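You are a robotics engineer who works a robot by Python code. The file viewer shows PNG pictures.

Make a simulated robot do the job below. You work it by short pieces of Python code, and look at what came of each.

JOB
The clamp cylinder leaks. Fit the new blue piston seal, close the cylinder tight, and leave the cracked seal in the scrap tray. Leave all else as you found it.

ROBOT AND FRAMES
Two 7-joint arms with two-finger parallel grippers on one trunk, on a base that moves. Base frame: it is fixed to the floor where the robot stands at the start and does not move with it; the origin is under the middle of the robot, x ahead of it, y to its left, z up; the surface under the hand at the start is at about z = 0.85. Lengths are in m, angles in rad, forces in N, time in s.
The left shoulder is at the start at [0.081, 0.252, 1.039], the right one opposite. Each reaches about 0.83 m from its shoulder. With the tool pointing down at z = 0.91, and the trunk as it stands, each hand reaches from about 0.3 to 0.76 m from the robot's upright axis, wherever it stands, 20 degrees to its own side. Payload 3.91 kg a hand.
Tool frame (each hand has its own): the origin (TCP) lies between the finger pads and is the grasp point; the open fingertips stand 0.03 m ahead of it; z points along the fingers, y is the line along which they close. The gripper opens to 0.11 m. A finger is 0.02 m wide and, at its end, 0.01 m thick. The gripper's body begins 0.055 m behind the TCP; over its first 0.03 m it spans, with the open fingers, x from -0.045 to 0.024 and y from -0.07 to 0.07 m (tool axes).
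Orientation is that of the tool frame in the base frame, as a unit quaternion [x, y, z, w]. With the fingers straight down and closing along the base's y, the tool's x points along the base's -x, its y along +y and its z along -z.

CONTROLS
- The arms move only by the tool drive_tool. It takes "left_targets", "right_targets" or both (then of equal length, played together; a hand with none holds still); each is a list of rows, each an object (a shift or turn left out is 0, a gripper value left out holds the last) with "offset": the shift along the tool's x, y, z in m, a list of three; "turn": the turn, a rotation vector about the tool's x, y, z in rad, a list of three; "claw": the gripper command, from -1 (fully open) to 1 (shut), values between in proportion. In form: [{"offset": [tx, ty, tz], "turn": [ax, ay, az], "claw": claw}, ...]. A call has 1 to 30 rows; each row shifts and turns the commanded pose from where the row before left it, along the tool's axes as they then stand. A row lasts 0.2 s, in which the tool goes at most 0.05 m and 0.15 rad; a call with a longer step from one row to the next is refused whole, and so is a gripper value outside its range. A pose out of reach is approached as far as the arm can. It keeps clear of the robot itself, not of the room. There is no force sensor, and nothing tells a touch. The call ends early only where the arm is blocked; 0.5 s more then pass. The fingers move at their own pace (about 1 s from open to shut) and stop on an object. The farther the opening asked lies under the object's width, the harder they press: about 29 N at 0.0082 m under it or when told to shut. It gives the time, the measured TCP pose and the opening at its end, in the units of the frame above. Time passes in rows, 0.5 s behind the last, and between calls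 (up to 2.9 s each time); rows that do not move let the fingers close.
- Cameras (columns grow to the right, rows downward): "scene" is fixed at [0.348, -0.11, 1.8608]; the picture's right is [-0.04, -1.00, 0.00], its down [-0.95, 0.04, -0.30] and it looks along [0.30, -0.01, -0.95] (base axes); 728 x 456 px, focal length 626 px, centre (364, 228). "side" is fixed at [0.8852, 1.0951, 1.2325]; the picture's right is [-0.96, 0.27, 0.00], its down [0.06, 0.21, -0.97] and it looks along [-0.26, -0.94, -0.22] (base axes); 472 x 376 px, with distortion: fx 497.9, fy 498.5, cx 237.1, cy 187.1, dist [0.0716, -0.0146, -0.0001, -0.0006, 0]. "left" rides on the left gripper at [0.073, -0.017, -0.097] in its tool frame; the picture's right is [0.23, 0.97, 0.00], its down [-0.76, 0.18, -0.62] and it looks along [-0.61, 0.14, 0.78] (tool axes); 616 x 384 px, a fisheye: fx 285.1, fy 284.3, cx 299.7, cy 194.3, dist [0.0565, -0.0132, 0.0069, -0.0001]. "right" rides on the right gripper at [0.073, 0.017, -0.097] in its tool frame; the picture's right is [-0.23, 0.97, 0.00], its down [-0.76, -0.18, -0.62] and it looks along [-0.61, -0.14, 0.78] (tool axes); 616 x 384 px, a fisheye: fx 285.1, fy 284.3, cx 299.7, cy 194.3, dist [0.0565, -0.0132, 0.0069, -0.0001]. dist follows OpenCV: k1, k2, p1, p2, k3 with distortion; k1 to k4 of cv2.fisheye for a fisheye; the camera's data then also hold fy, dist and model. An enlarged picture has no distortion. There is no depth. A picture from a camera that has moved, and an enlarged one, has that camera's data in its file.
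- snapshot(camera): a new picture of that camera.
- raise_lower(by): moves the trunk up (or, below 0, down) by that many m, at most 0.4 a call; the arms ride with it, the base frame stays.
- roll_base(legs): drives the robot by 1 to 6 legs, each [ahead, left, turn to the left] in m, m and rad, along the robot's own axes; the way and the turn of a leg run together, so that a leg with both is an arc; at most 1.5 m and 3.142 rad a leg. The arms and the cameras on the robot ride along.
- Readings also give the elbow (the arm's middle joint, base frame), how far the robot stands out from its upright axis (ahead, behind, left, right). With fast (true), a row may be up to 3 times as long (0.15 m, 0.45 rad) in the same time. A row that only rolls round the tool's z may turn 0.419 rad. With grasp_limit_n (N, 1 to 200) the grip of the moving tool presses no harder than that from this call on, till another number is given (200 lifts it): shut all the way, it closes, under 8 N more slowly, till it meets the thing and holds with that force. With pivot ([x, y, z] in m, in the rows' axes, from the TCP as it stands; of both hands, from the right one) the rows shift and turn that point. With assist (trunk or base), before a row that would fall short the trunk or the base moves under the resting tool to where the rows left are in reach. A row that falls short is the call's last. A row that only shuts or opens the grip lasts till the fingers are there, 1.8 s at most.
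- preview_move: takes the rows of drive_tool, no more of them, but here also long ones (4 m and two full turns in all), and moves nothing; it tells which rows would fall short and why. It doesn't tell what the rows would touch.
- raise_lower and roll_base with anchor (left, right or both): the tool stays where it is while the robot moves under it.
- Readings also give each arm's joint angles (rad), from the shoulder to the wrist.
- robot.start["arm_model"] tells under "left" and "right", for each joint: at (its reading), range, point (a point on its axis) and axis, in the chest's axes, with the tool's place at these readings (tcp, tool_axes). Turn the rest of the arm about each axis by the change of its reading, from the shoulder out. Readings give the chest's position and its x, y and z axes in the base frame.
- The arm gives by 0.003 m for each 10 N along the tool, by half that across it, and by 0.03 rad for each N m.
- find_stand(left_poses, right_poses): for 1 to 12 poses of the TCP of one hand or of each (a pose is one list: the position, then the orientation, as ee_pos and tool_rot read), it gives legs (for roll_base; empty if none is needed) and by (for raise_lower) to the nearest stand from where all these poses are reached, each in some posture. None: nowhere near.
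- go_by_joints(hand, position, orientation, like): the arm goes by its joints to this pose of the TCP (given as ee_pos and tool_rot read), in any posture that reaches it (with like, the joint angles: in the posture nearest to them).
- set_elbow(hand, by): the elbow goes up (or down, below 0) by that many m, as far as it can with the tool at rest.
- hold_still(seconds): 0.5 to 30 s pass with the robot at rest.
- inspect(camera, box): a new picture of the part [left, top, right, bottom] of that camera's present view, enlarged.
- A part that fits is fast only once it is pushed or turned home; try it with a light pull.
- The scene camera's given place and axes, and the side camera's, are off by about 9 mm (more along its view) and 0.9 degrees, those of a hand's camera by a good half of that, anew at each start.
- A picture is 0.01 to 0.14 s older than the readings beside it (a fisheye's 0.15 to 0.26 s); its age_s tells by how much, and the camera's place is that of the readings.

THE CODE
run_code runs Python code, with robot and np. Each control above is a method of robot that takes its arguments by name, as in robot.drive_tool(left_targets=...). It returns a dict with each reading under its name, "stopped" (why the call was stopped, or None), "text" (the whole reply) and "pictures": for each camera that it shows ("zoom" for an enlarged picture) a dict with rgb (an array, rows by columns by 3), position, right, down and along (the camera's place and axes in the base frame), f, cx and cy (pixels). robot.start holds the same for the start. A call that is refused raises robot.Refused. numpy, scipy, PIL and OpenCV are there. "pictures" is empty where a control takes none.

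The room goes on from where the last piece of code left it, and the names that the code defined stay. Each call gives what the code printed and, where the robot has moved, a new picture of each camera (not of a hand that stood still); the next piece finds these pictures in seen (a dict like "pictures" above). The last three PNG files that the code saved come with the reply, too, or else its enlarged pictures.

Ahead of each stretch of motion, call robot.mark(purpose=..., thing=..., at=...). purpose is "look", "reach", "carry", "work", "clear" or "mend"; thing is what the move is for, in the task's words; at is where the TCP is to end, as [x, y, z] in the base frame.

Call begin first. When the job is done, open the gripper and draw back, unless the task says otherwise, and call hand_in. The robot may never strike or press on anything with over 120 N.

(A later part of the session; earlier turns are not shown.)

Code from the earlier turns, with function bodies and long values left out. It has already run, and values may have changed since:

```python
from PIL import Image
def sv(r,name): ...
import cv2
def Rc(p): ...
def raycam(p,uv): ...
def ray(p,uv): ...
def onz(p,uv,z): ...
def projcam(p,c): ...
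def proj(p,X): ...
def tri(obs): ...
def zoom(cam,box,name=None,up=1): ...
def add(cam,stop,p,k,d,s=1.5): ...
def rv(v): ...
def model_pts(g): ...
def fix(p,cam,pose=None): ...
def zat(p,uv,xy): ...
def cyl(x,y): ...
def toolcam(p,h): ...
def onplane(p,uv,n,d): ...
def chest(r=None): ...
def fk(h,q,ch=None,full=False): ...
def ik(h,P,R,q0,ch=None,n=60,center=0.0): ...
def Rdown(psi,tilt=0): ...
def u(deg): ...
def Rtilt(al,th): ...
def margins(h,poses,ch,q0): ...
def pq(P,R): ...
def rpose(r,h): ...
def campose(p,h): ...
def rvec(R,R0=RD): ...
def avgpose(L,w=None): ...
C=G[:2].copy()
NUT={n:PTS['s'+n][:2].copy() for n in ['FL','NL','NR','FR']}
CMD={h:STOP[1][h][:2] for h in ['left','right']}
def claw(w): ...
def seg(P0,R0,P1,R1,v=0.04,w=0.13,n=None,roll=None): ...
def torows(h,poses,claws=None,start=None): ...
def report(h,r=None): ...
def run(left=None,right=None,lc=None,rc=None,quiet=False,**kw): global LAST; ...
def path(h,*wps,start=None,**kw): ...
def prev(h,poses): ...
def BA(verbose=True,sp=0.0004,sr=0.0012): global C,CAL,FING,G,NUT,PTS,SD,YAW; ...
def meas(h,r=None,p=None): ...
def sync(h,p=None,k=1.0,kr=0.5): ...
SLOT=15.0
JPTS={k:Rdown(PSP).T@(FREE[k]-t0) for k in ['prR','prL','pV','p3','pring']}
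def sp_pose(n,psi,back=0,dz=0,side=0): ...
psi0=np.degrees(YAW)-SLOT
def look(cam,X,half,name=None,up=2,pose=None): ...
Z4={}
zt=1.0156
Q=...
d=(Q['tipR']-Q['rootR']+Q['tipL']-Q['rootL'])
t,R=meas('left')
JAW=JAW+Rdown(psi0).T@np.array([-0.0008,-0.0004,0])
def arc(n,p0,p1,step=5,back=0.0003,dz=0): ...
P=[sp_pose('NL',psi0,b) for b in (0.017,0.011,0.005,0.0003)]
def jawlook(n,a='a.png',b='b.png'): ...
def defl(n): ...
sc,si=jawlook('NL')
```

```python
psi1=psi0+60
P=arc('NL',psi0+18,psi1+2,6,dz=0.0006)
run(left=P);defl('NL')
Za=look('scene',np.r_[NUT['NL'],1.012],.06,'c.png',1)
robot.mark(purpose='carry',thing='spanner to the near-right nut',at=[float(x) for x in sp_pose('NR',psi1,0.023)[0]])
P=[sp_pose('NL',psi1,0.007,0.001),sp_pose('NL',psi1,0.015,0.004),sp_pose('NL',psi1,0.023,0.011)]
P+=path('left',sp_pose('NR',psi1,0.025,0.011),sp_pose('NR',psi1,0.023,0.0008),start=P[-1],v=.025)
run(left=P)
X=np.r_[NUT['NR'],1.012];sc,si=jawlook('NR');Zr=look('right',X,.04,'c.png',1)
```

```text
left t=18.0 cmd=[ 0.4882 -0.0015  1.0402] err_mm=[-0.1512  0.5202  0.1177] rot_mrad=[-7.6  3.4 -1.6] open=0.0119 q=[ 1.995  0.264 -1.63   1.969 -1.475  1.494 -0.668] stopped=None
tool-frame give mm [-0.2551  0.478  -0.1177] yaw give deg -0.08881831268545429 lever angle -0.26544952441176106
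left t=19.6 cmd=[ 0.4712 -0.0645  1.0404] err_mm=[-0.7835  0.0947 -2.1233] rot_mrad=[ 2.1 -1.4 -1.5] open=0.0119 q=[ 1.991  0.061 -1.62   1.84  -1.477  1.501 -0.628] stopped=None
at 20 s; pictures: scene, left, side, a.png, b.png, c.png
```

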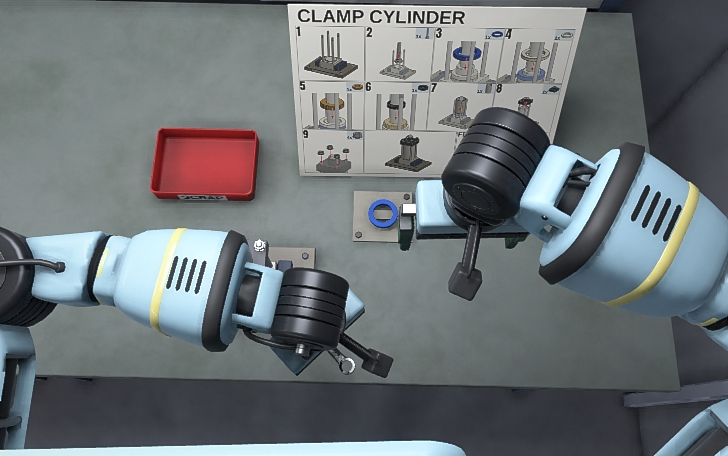

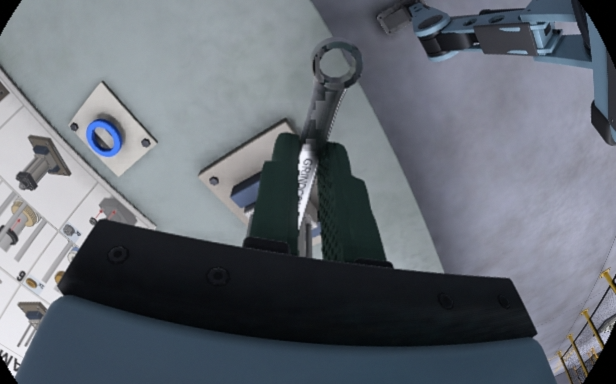

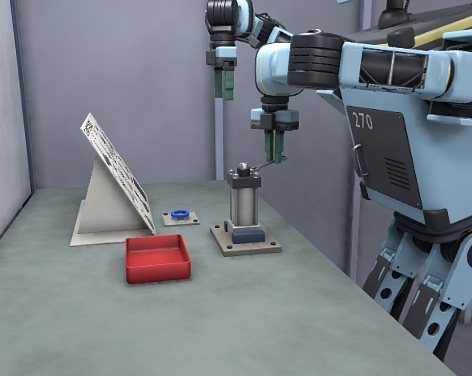

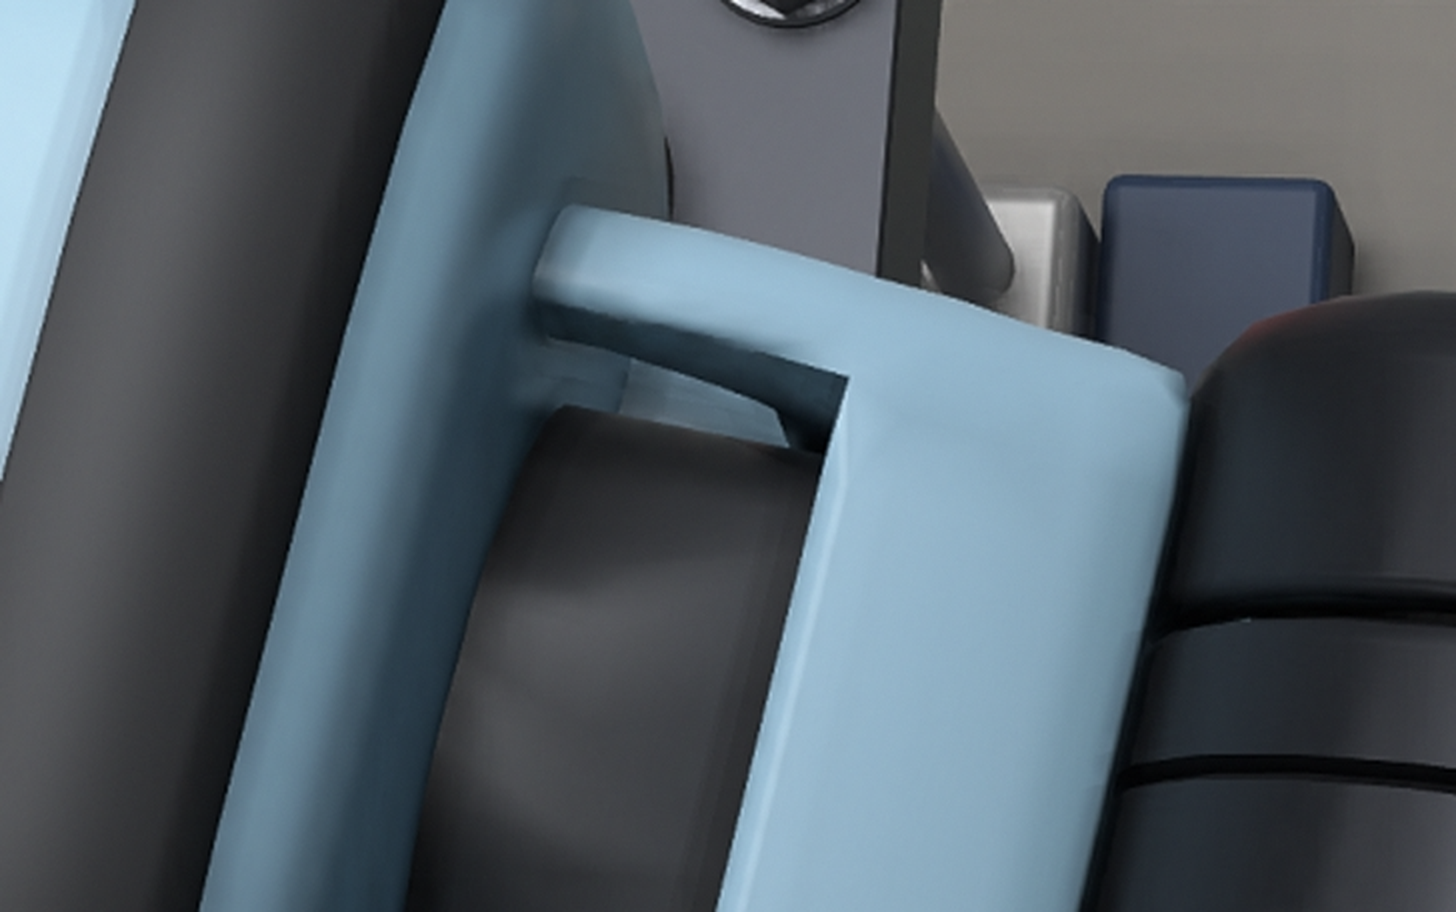

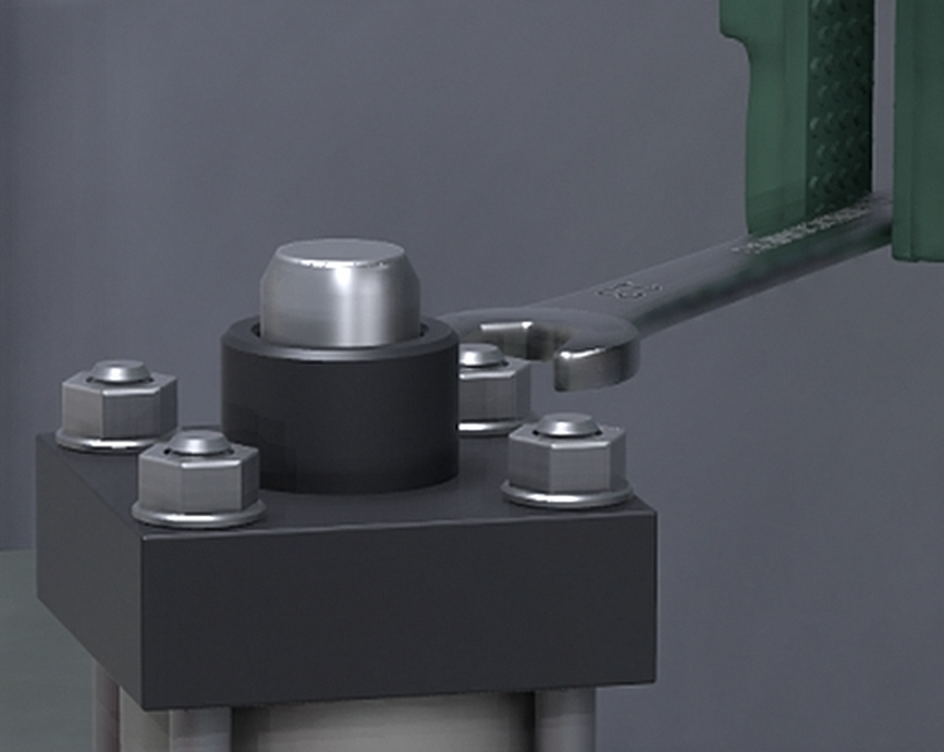

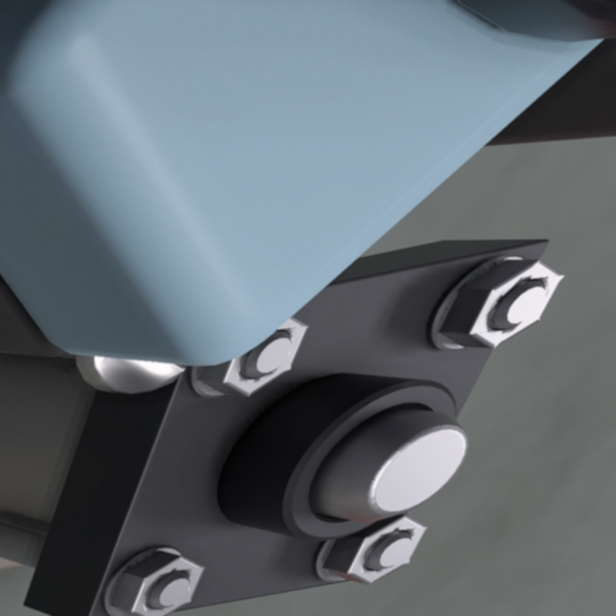

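```python
def overlay(p,pts,name,up=2,r=3,polys=()):
    im=cv2.resize(p['rgb'],None,fx=up,fy=up,interpolation=cv2.INTER_CUBIC).copy()
    if len(pts):
        for uv in proj(p,np.array(pts))*up: cv2.circle(im,(int(round(uv[0]*16)),int(round(uv[1]*16))),r*16,(255,0,0),1,cv2.LINE_AA,4)
    for pl in polys:
        uv=np.round((proj(p,np.array(pl))*up-.5)*16).astype(np.int32);cv2.polylines(im,[uv],False,(0,255,0),1,cv2.LINE_AA,4)
    Image.fromarray(im).save(name)
def jawpoly(t,R,dz):
    a=np.radians(SLOT);ex=np.array([-np.cos(a),np.sin(a),0]);ey=np.array([np.sin(a),np.cos(a),0])
    return [t+R@(JAW+ex*x+ey*y+[0,0,-dz]) for x,y in [(.0103,.007),(-.004,.007),(-.0073,0),(-.004,-.007),(.0103,-.007)]]
def jawcheck(n,cams=('side',)):
    out={}
    for cam,nm in zip(cams,['a.png','b.png']):
        z=fix(look(cam,np.r_[NUT[n],1.012],.04 if cam!='side' else .05),cam);t,R=meas('left');out[cam]=z
        overlay(z,[PTS['s'+k] for k in NUT],nm,3 if cam=='side' else 2,polys=[jawpoly(t,R,0),jawpoly(t,R,.0053)])
    z=toolcam(zoom('left',[220,0,400,180]),'left')
    ring=[JPTS['pring']+[.0074*np.cos(a),.0074*np.sin(a),0] for a in np.radians(np.arange(0,361,30))]
    overlay(z,[],'c.png',1,polys=[ring]);t,R=meas('left');print('seat by readings',t+R@JAW)
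    return out
zz=jawcheck('NR')
```

```text
seat by readings [0.5441 0.0058 1.0082]
at 20 s; pictures: a.png, c.png
```

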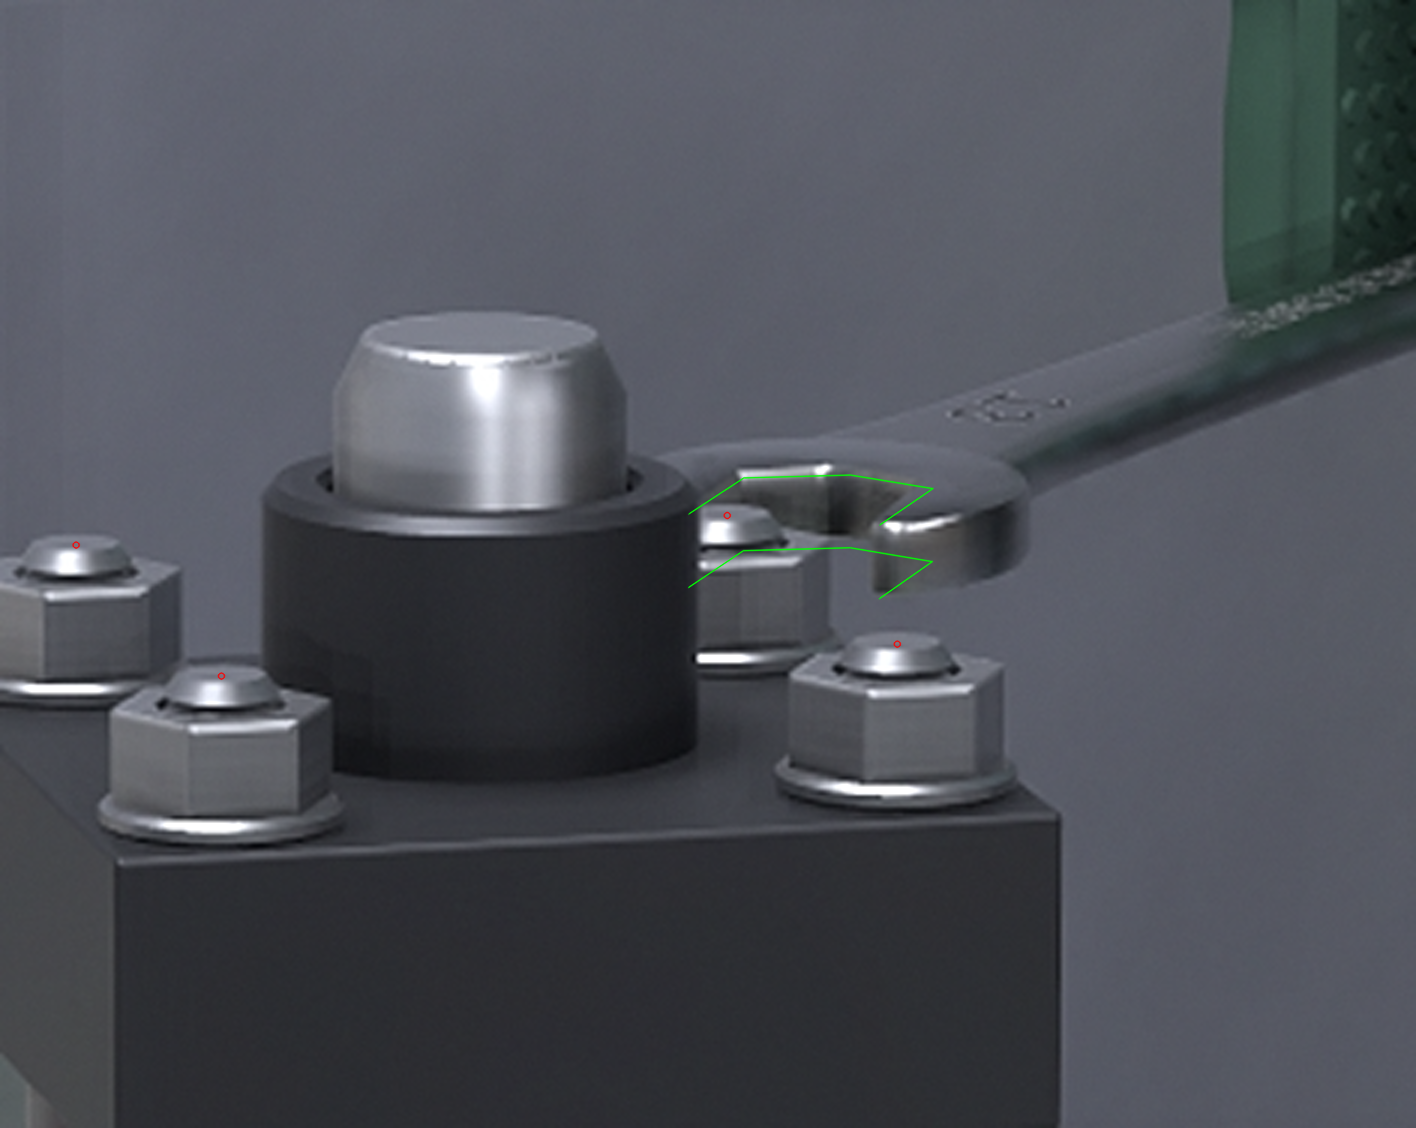

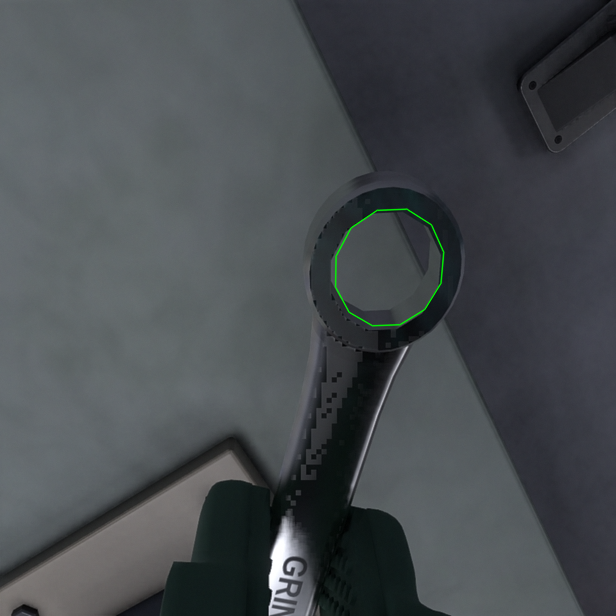

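```python
CMD['left']=(np.array([0.5446,0.0058,1.0088])-CMD['left'][1]@JAW,CMD['left'][1])
robot.mark(purpose='work',thing='near-right nut, loosen with the spanner',at=[float(x) for x in sp_pose('NR',psi1+62)[0]])
P=[sp_pose('NR',psi1,b,0.0003) for b in (0.017,0.011,0.005,0.0003)]
run(left=P)
zz=jawcheck('NR',('side','right'))
```

```text
left t=20.7 cmd=[ 0.4835 -0.0454  1.0399] err_mm=[-1.5208 -0.3366  0.2555] rot_mrad=[-0.4 -4.  -7.7] open=0.0119 q=[ 1.99   0.124 -1.621  1.866 -1.478  1.504 -0.67 ] stopped=None
seat by readings [0.5562 0.024  1.0101]
at 21 s; pictures: scene, left, side, a.png, b.png, c.png
```

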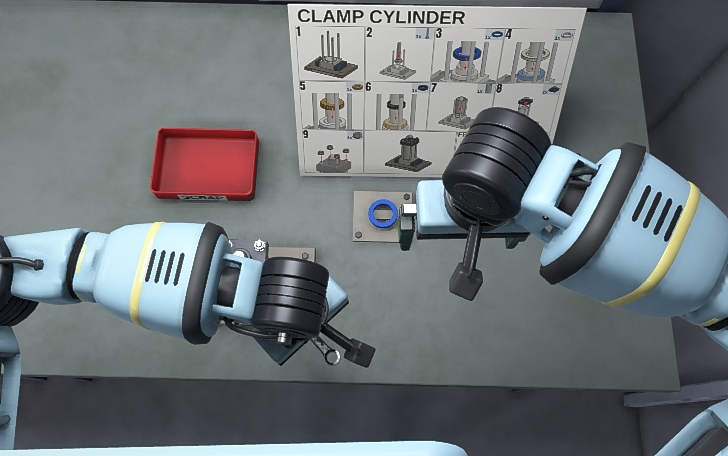

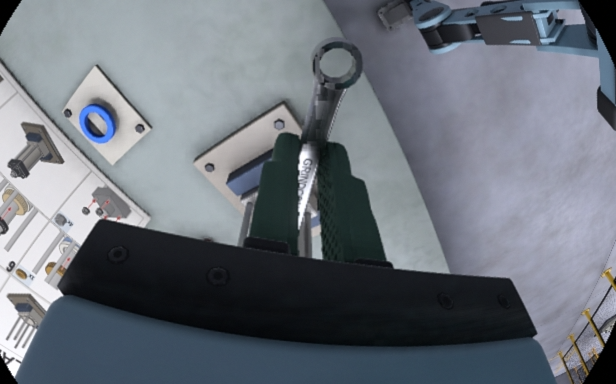

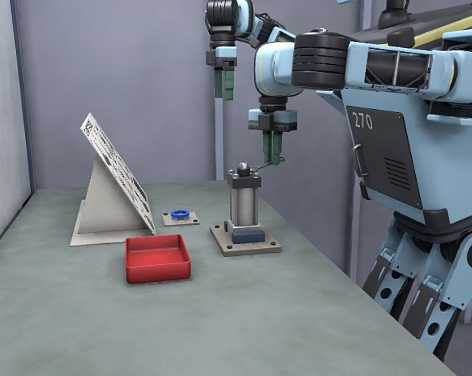

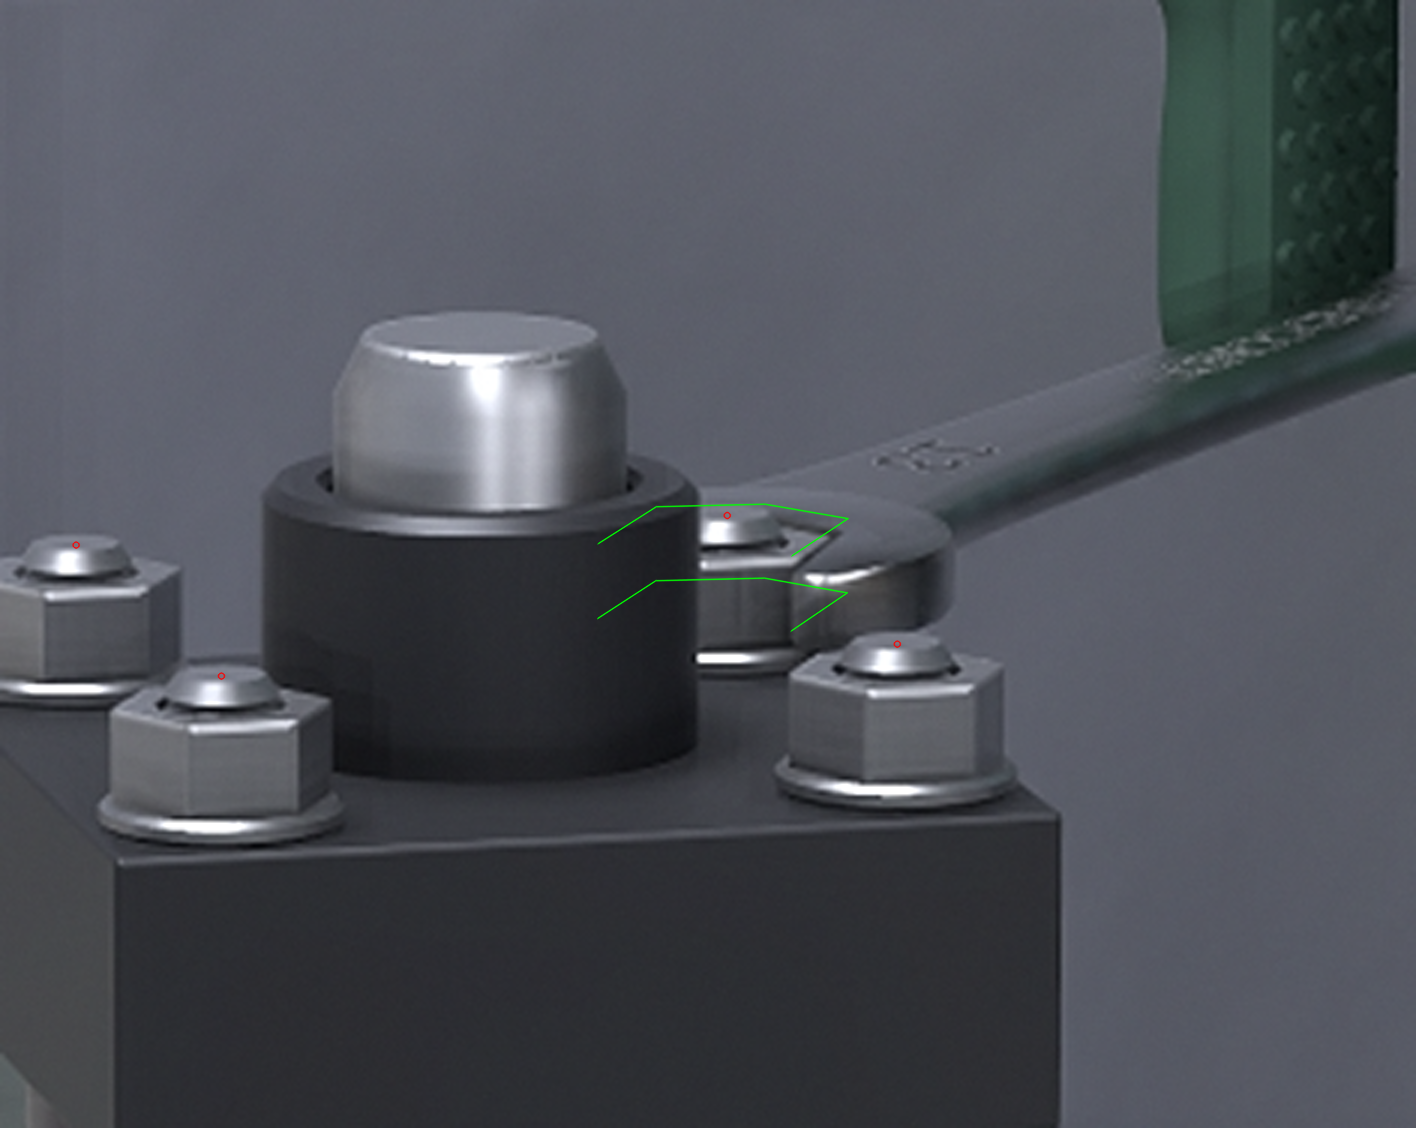

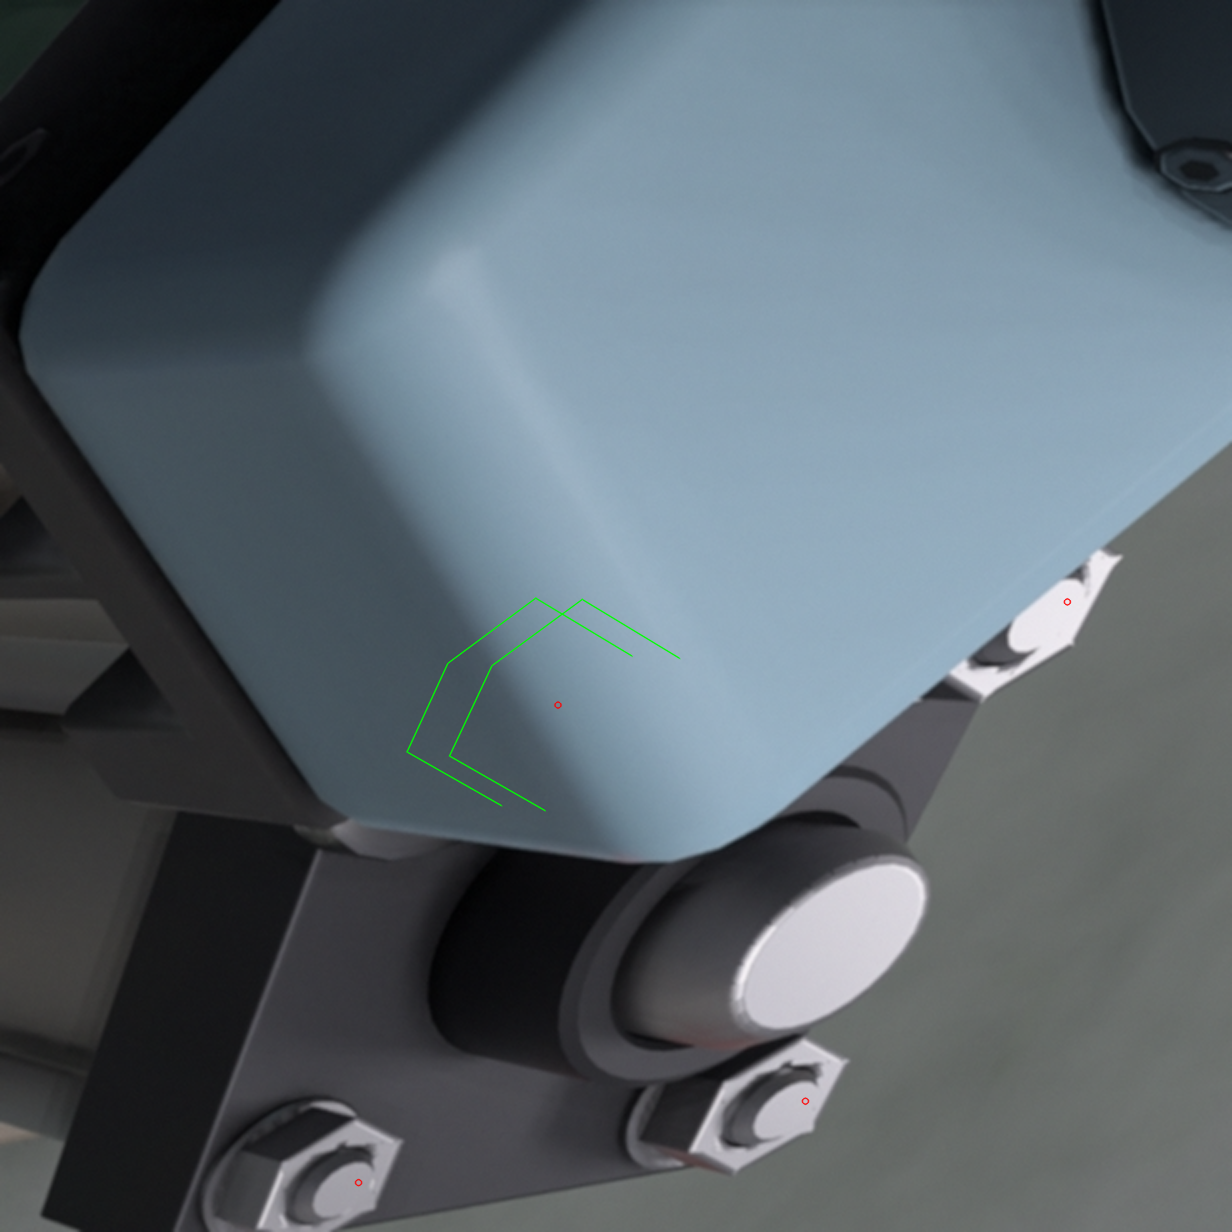

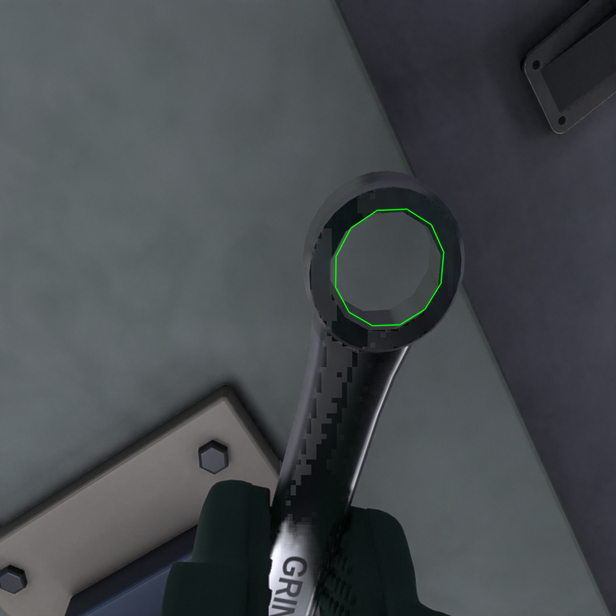

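```python
psi2=psi1+60
P=arc('NR',psi1,psi1+12,3,back=0,dz=0.0005)+arc('NR',psi1+12,psi2+2,6,back=0,dz=0.0007)
PR=path('right',([0.50,-0.33,1.16],Rdown(-35),dict(n=8)))
run(left=P,right=PR,rc=claw(0.03));defl('NR')
robot.mark(purpose='carry',thing='spanner to the far-right nut',at=[float(x) for x in sp_pose('FR',psi2,0.023)[0]])
P=[sp_pose('NR',psi2,0.007,0.001),sp_pose('NR',psi2,0.015,0.004),sp_pose('NR',psi2,0.023,0.011)]
P+=path('left',sp_pose('FR',psi2,0.025,0.011),sp_pose('FR',psi2,0.023,0.0008),start=P[-1],v=.025)
run(left=P)
zz=jawcheck('FR',('side','scene'))
```

```text
left t=23.7 cmd=[ 0.5847 -0.0728  1.0403] err_mm=[ 0.6477 -1.1175  0.5989] rot_mrad=[ 4.2 -0.7  1.2] open=0.0119 q=[ 1.969  0.003 -1.658  1.4   -1.456  1.506  0.07 ] stopped=None
right t=23.7 cmd=[ 0.5  -0.33  1.16] err_mm=[ 2.7477  0.6129 -0.3418] rot_mrad=[ 2.5  1.4 -2.6] open=0.0298 q=[ 2.546  1.187 -1.923  2.117  1.929 -1.686  1.515] stopped=None
tool-frame give mm [ 1.2428 -0.3518 -0.5989] yaw give deg 0.06674269489658437 lever angle 0.17877671886241342
left t=25.3 cmd=[ 0.6383 -0.0963  1.0404] err_mm=[1.2421 1.1494 0.7214] rot_mrad=[ 3.8  1.6 -1. ] open=0.0119 q=[ 1.948 -0.136 -1.655  1.045 -1.454  1.532 -0.18 ] stopped=None
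seat by readings [0.6155 0.0038 1.0112]
at 25 s; pictures: scene, right, left, side, a.png, b.png, c.png
```

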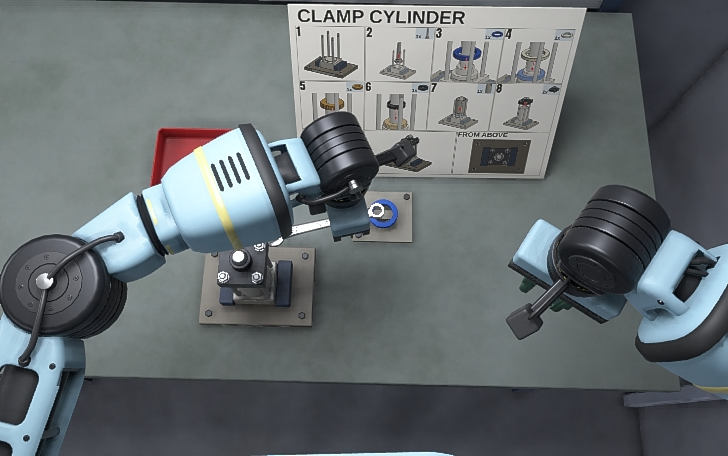

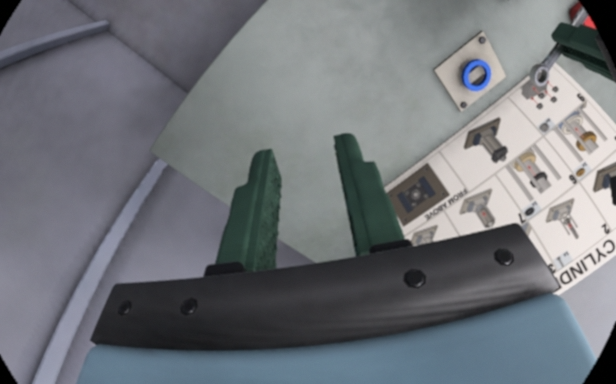

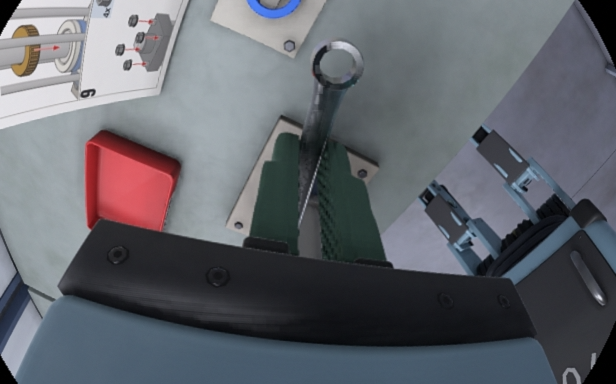

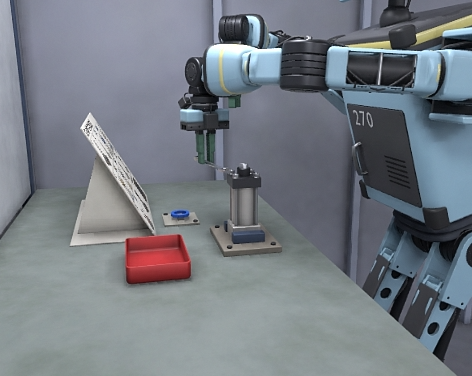

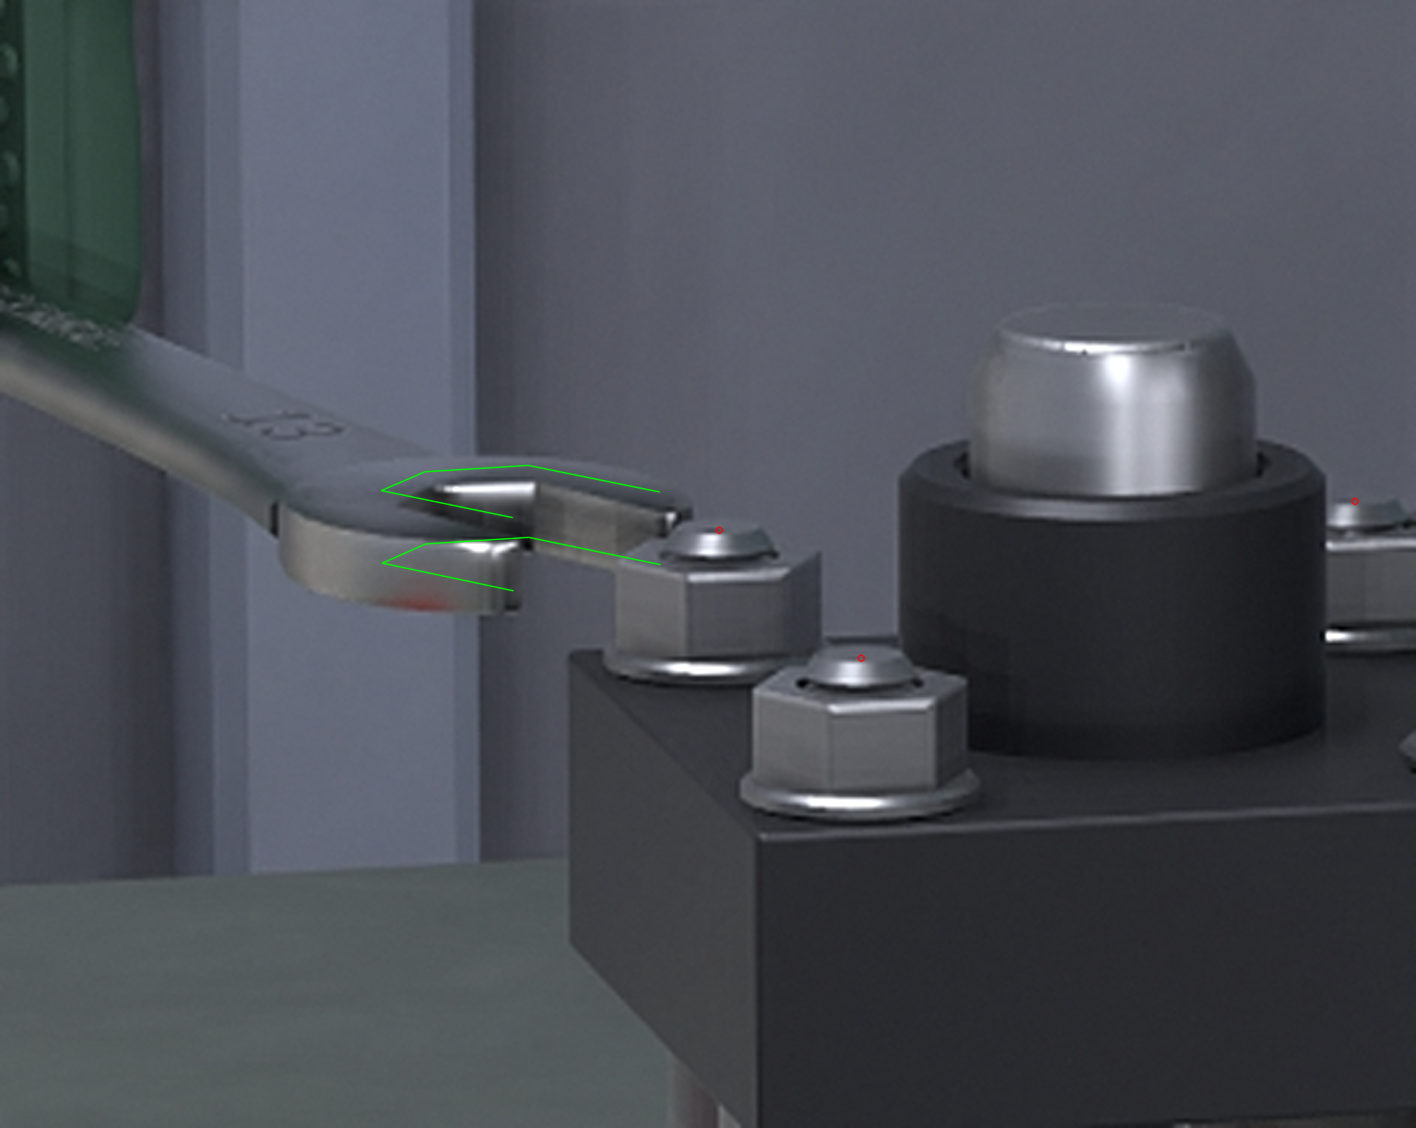

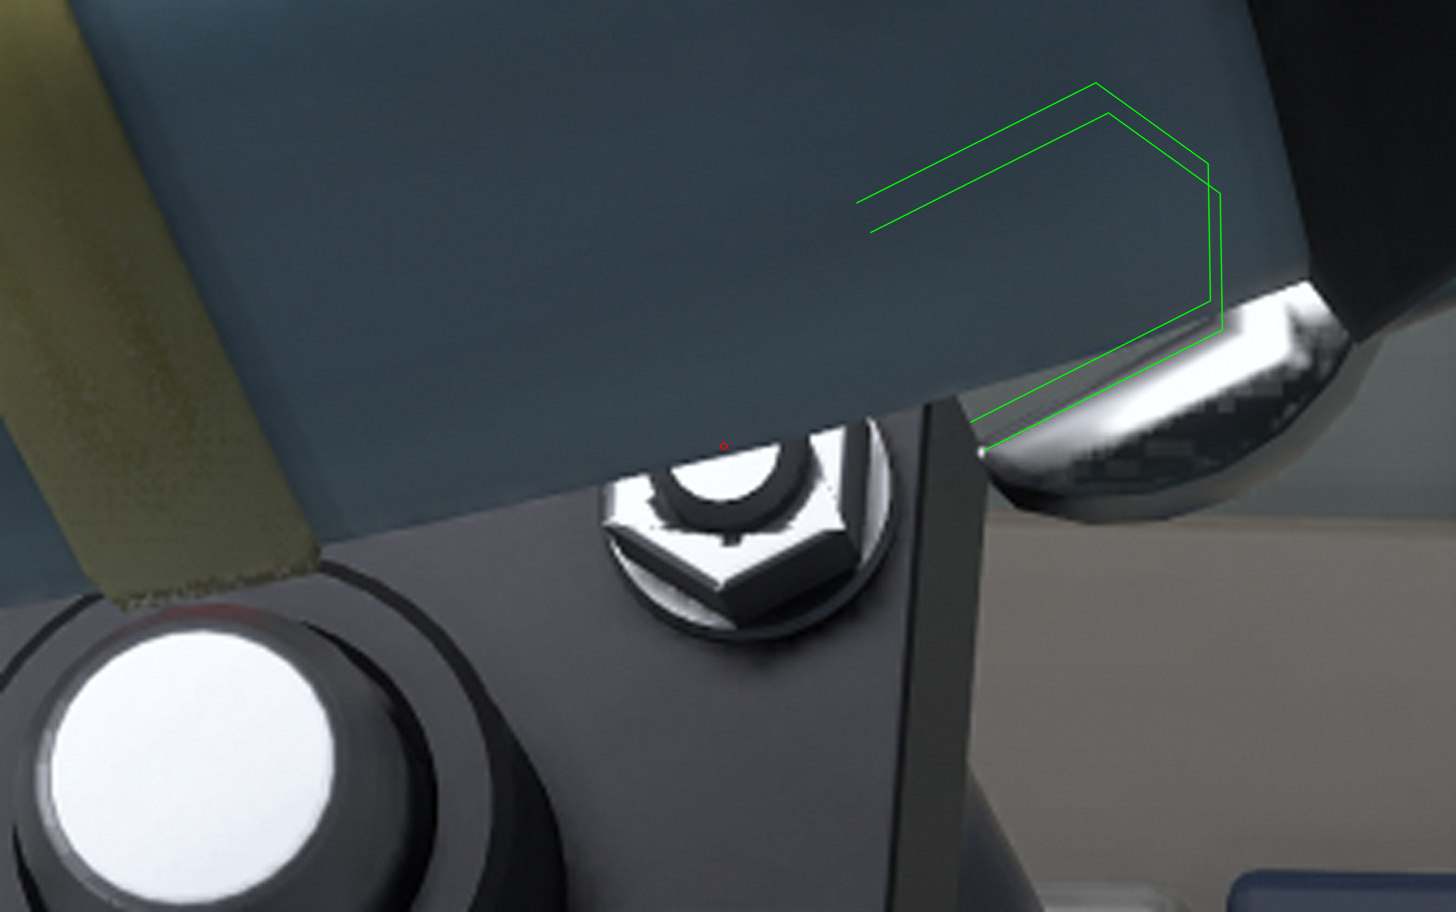

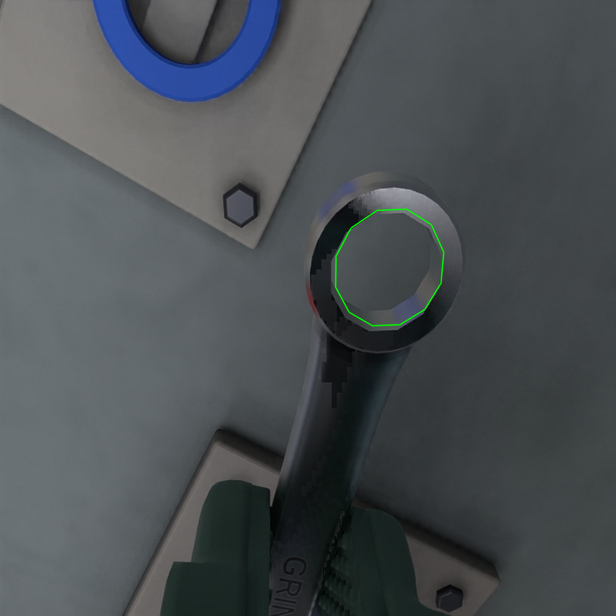

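```python
CMD['left']=(np.array([0.6145,0.0031,1.0096])-CMD['left'][1]@JAW,CMD['left'][1])
psi3=psi2+60
robot.mark(purpose='work',thing='far-right nut, loosen with the spanner',at=[float(x) for x in sp_pose('FR',psi3)[0]])
P=[sp_pose('FR',psi2,b,0.0004) for b in (0.017,0.011,0.005,0.0)]
prev('left',P+arc('FR',psi2,psi3+2,8)+[sp_pose('FR',psi3,0.023,.011),sp_pose('FL',psi3,0.023)]+arc('FL',psi3,psi3+62,8))
run(left=P)
def jawcheck(n,cams=('side',),ring=False):
    out={}
    for cam,nm in zip(cams,['a.png','b.png']):
        z=fix(look(cam,np.r_[NUT[n],1.012],.04 if cam!='side' else .05),cam);t,R=CMD['left'];out[cam]=z
        overlay(z,[PTS['s'+k] for k in NUT],nm,2 if cam=='side' else 1,polys=[jawpoly(t,R,0),jawpoly(t,R,.0053)])
    if ring:
        z=toolcam(zoom('left',[220,0,400,180]),'left')
        rg=[JPTS['pring']+[.0074*np.cos(a),.0074*np.sin(a),0] for a in np.radians(np.arange(0,361,30))]
        overlay(z,[],'c.png',1,polys=[rg])
    return out
zz=jawcheck('FR',('side','scene'))
```

```text
left preview: every row is in reach
left t=26.5 cmd=[ 0.6277 -0.0759  1.04  ] err_mm=[ 0.3937 -1.795   0.6876] rot_mrad=[ 1.6 -1.5 -6.1] open=0.0119 q=[ 1.955 -0.052 -1.655  1.19  -1.459  1.522 -0.122] stopped=None
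at 27 s; pictures: scene, left, side, a.png, b.png
```

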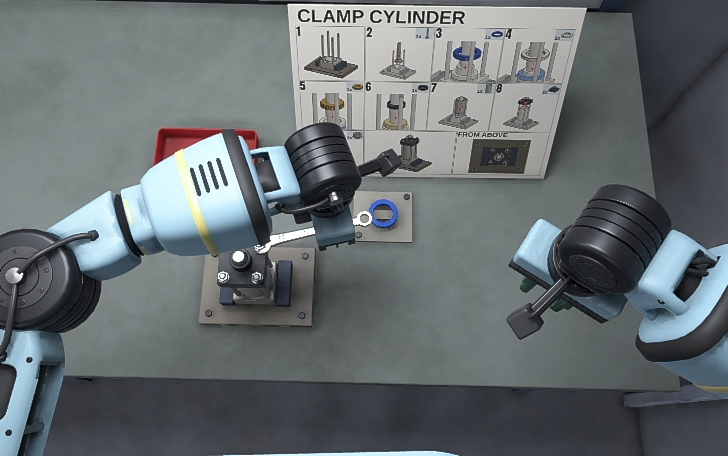

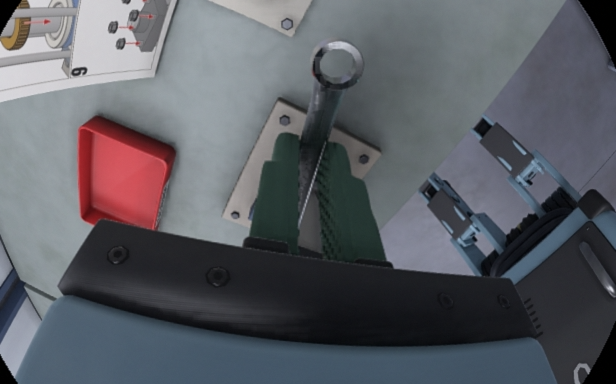

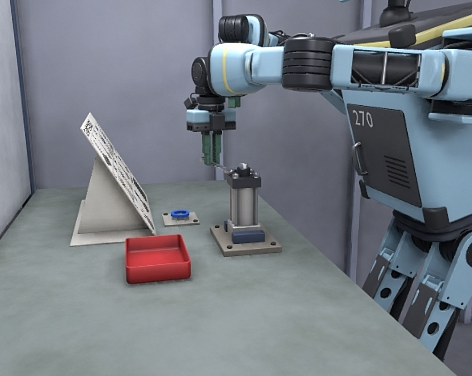

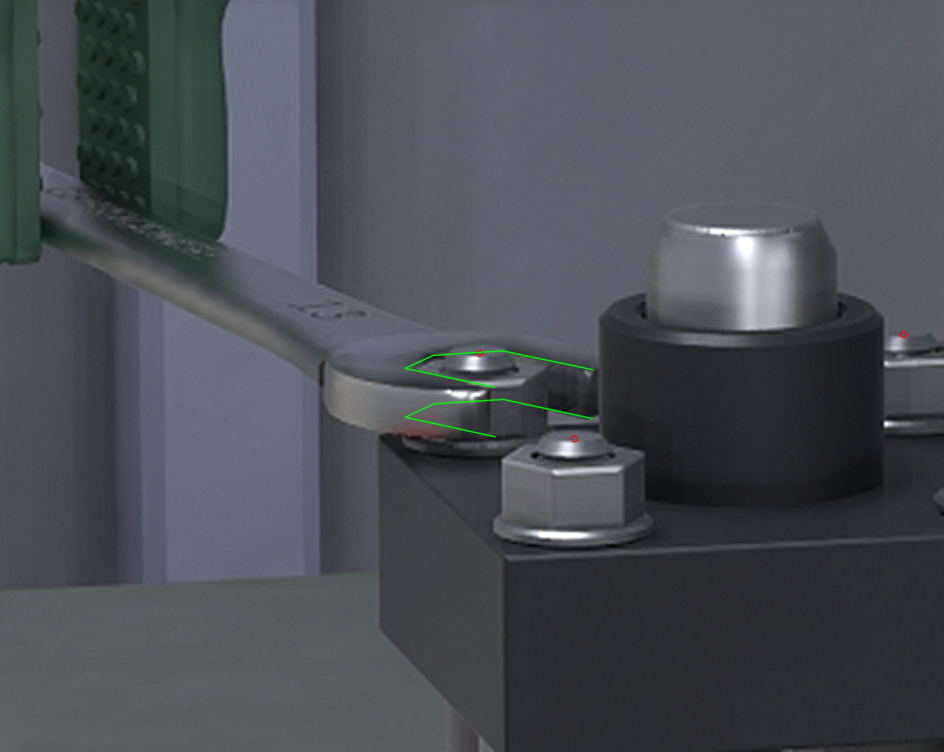

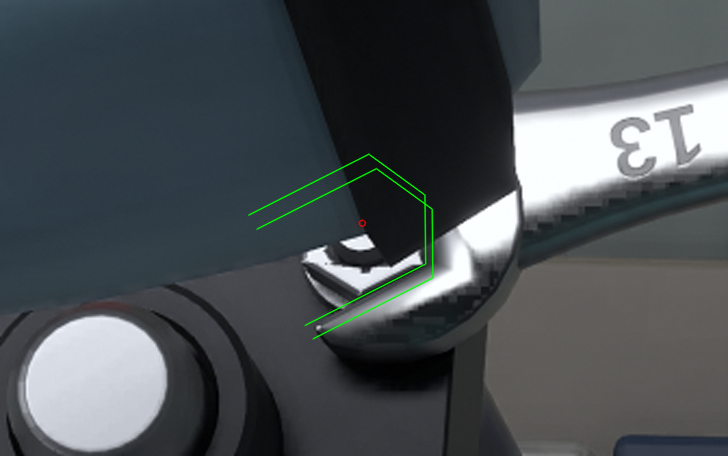

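```python
P=arc('FR',psi2,psi2+12,3,back=-0.0006,dz=0.0005)+arc('FR',psi2+12,psi3+2,6,back=-0.0003,dz=0.0007)
run(left=P);defl('FR')
Za=look('side',np.r_[C,1.012],.05,'c.png',2)
robot.mark(purpose='carry',thing='spanner to the far-left nut',at=[float(x) for x in sp_pose('FL',psi3,0.023)[0]])
P=[sp_pose('FR',psi3,0.007,0.001),sp_pose('FR',psi3,0.015,0.004),sp_pose('FR',psi3,0.023,0.011)]
P+=path('left',sp_pose('FL',psi3,0.025,0.011),sp_pose('FL',psi3,0.023,0.0006),start=P[-1],v=.025)
run(left=P)
zz=jawcheck('FL',('side','scene'))
```

```text
left t=29.5 cmd=[ 0.7019 -0.0022  1.0403] err_mm=[1.442  0.5406 1.2933] rot_mrad=[-2.8 -6.1  3.1] open=0.0119 q=[ 1.955  0.037 -1.684  1.007 -1.443  1.518  0.693] stopped=None
tool-frame give mm [ 1.2418 -0.9108 -1.2933] yaw give deg 0.17515941108265298 lever angle 0.4915440681915945
left t=31.1 cmd=[0.7264 0.0397 1.0402] err_mm=[-2.5169 -0.3451  1.0789] rot_mrad=[0.2 2.  1.9] open=0.0119 q=[ 1.946  0.103 -1.684  0.977 -1.445  1.529  0.564] stopped=None
at 31 s; pictures: scene, left, side, c.png, a.png, b.png
```

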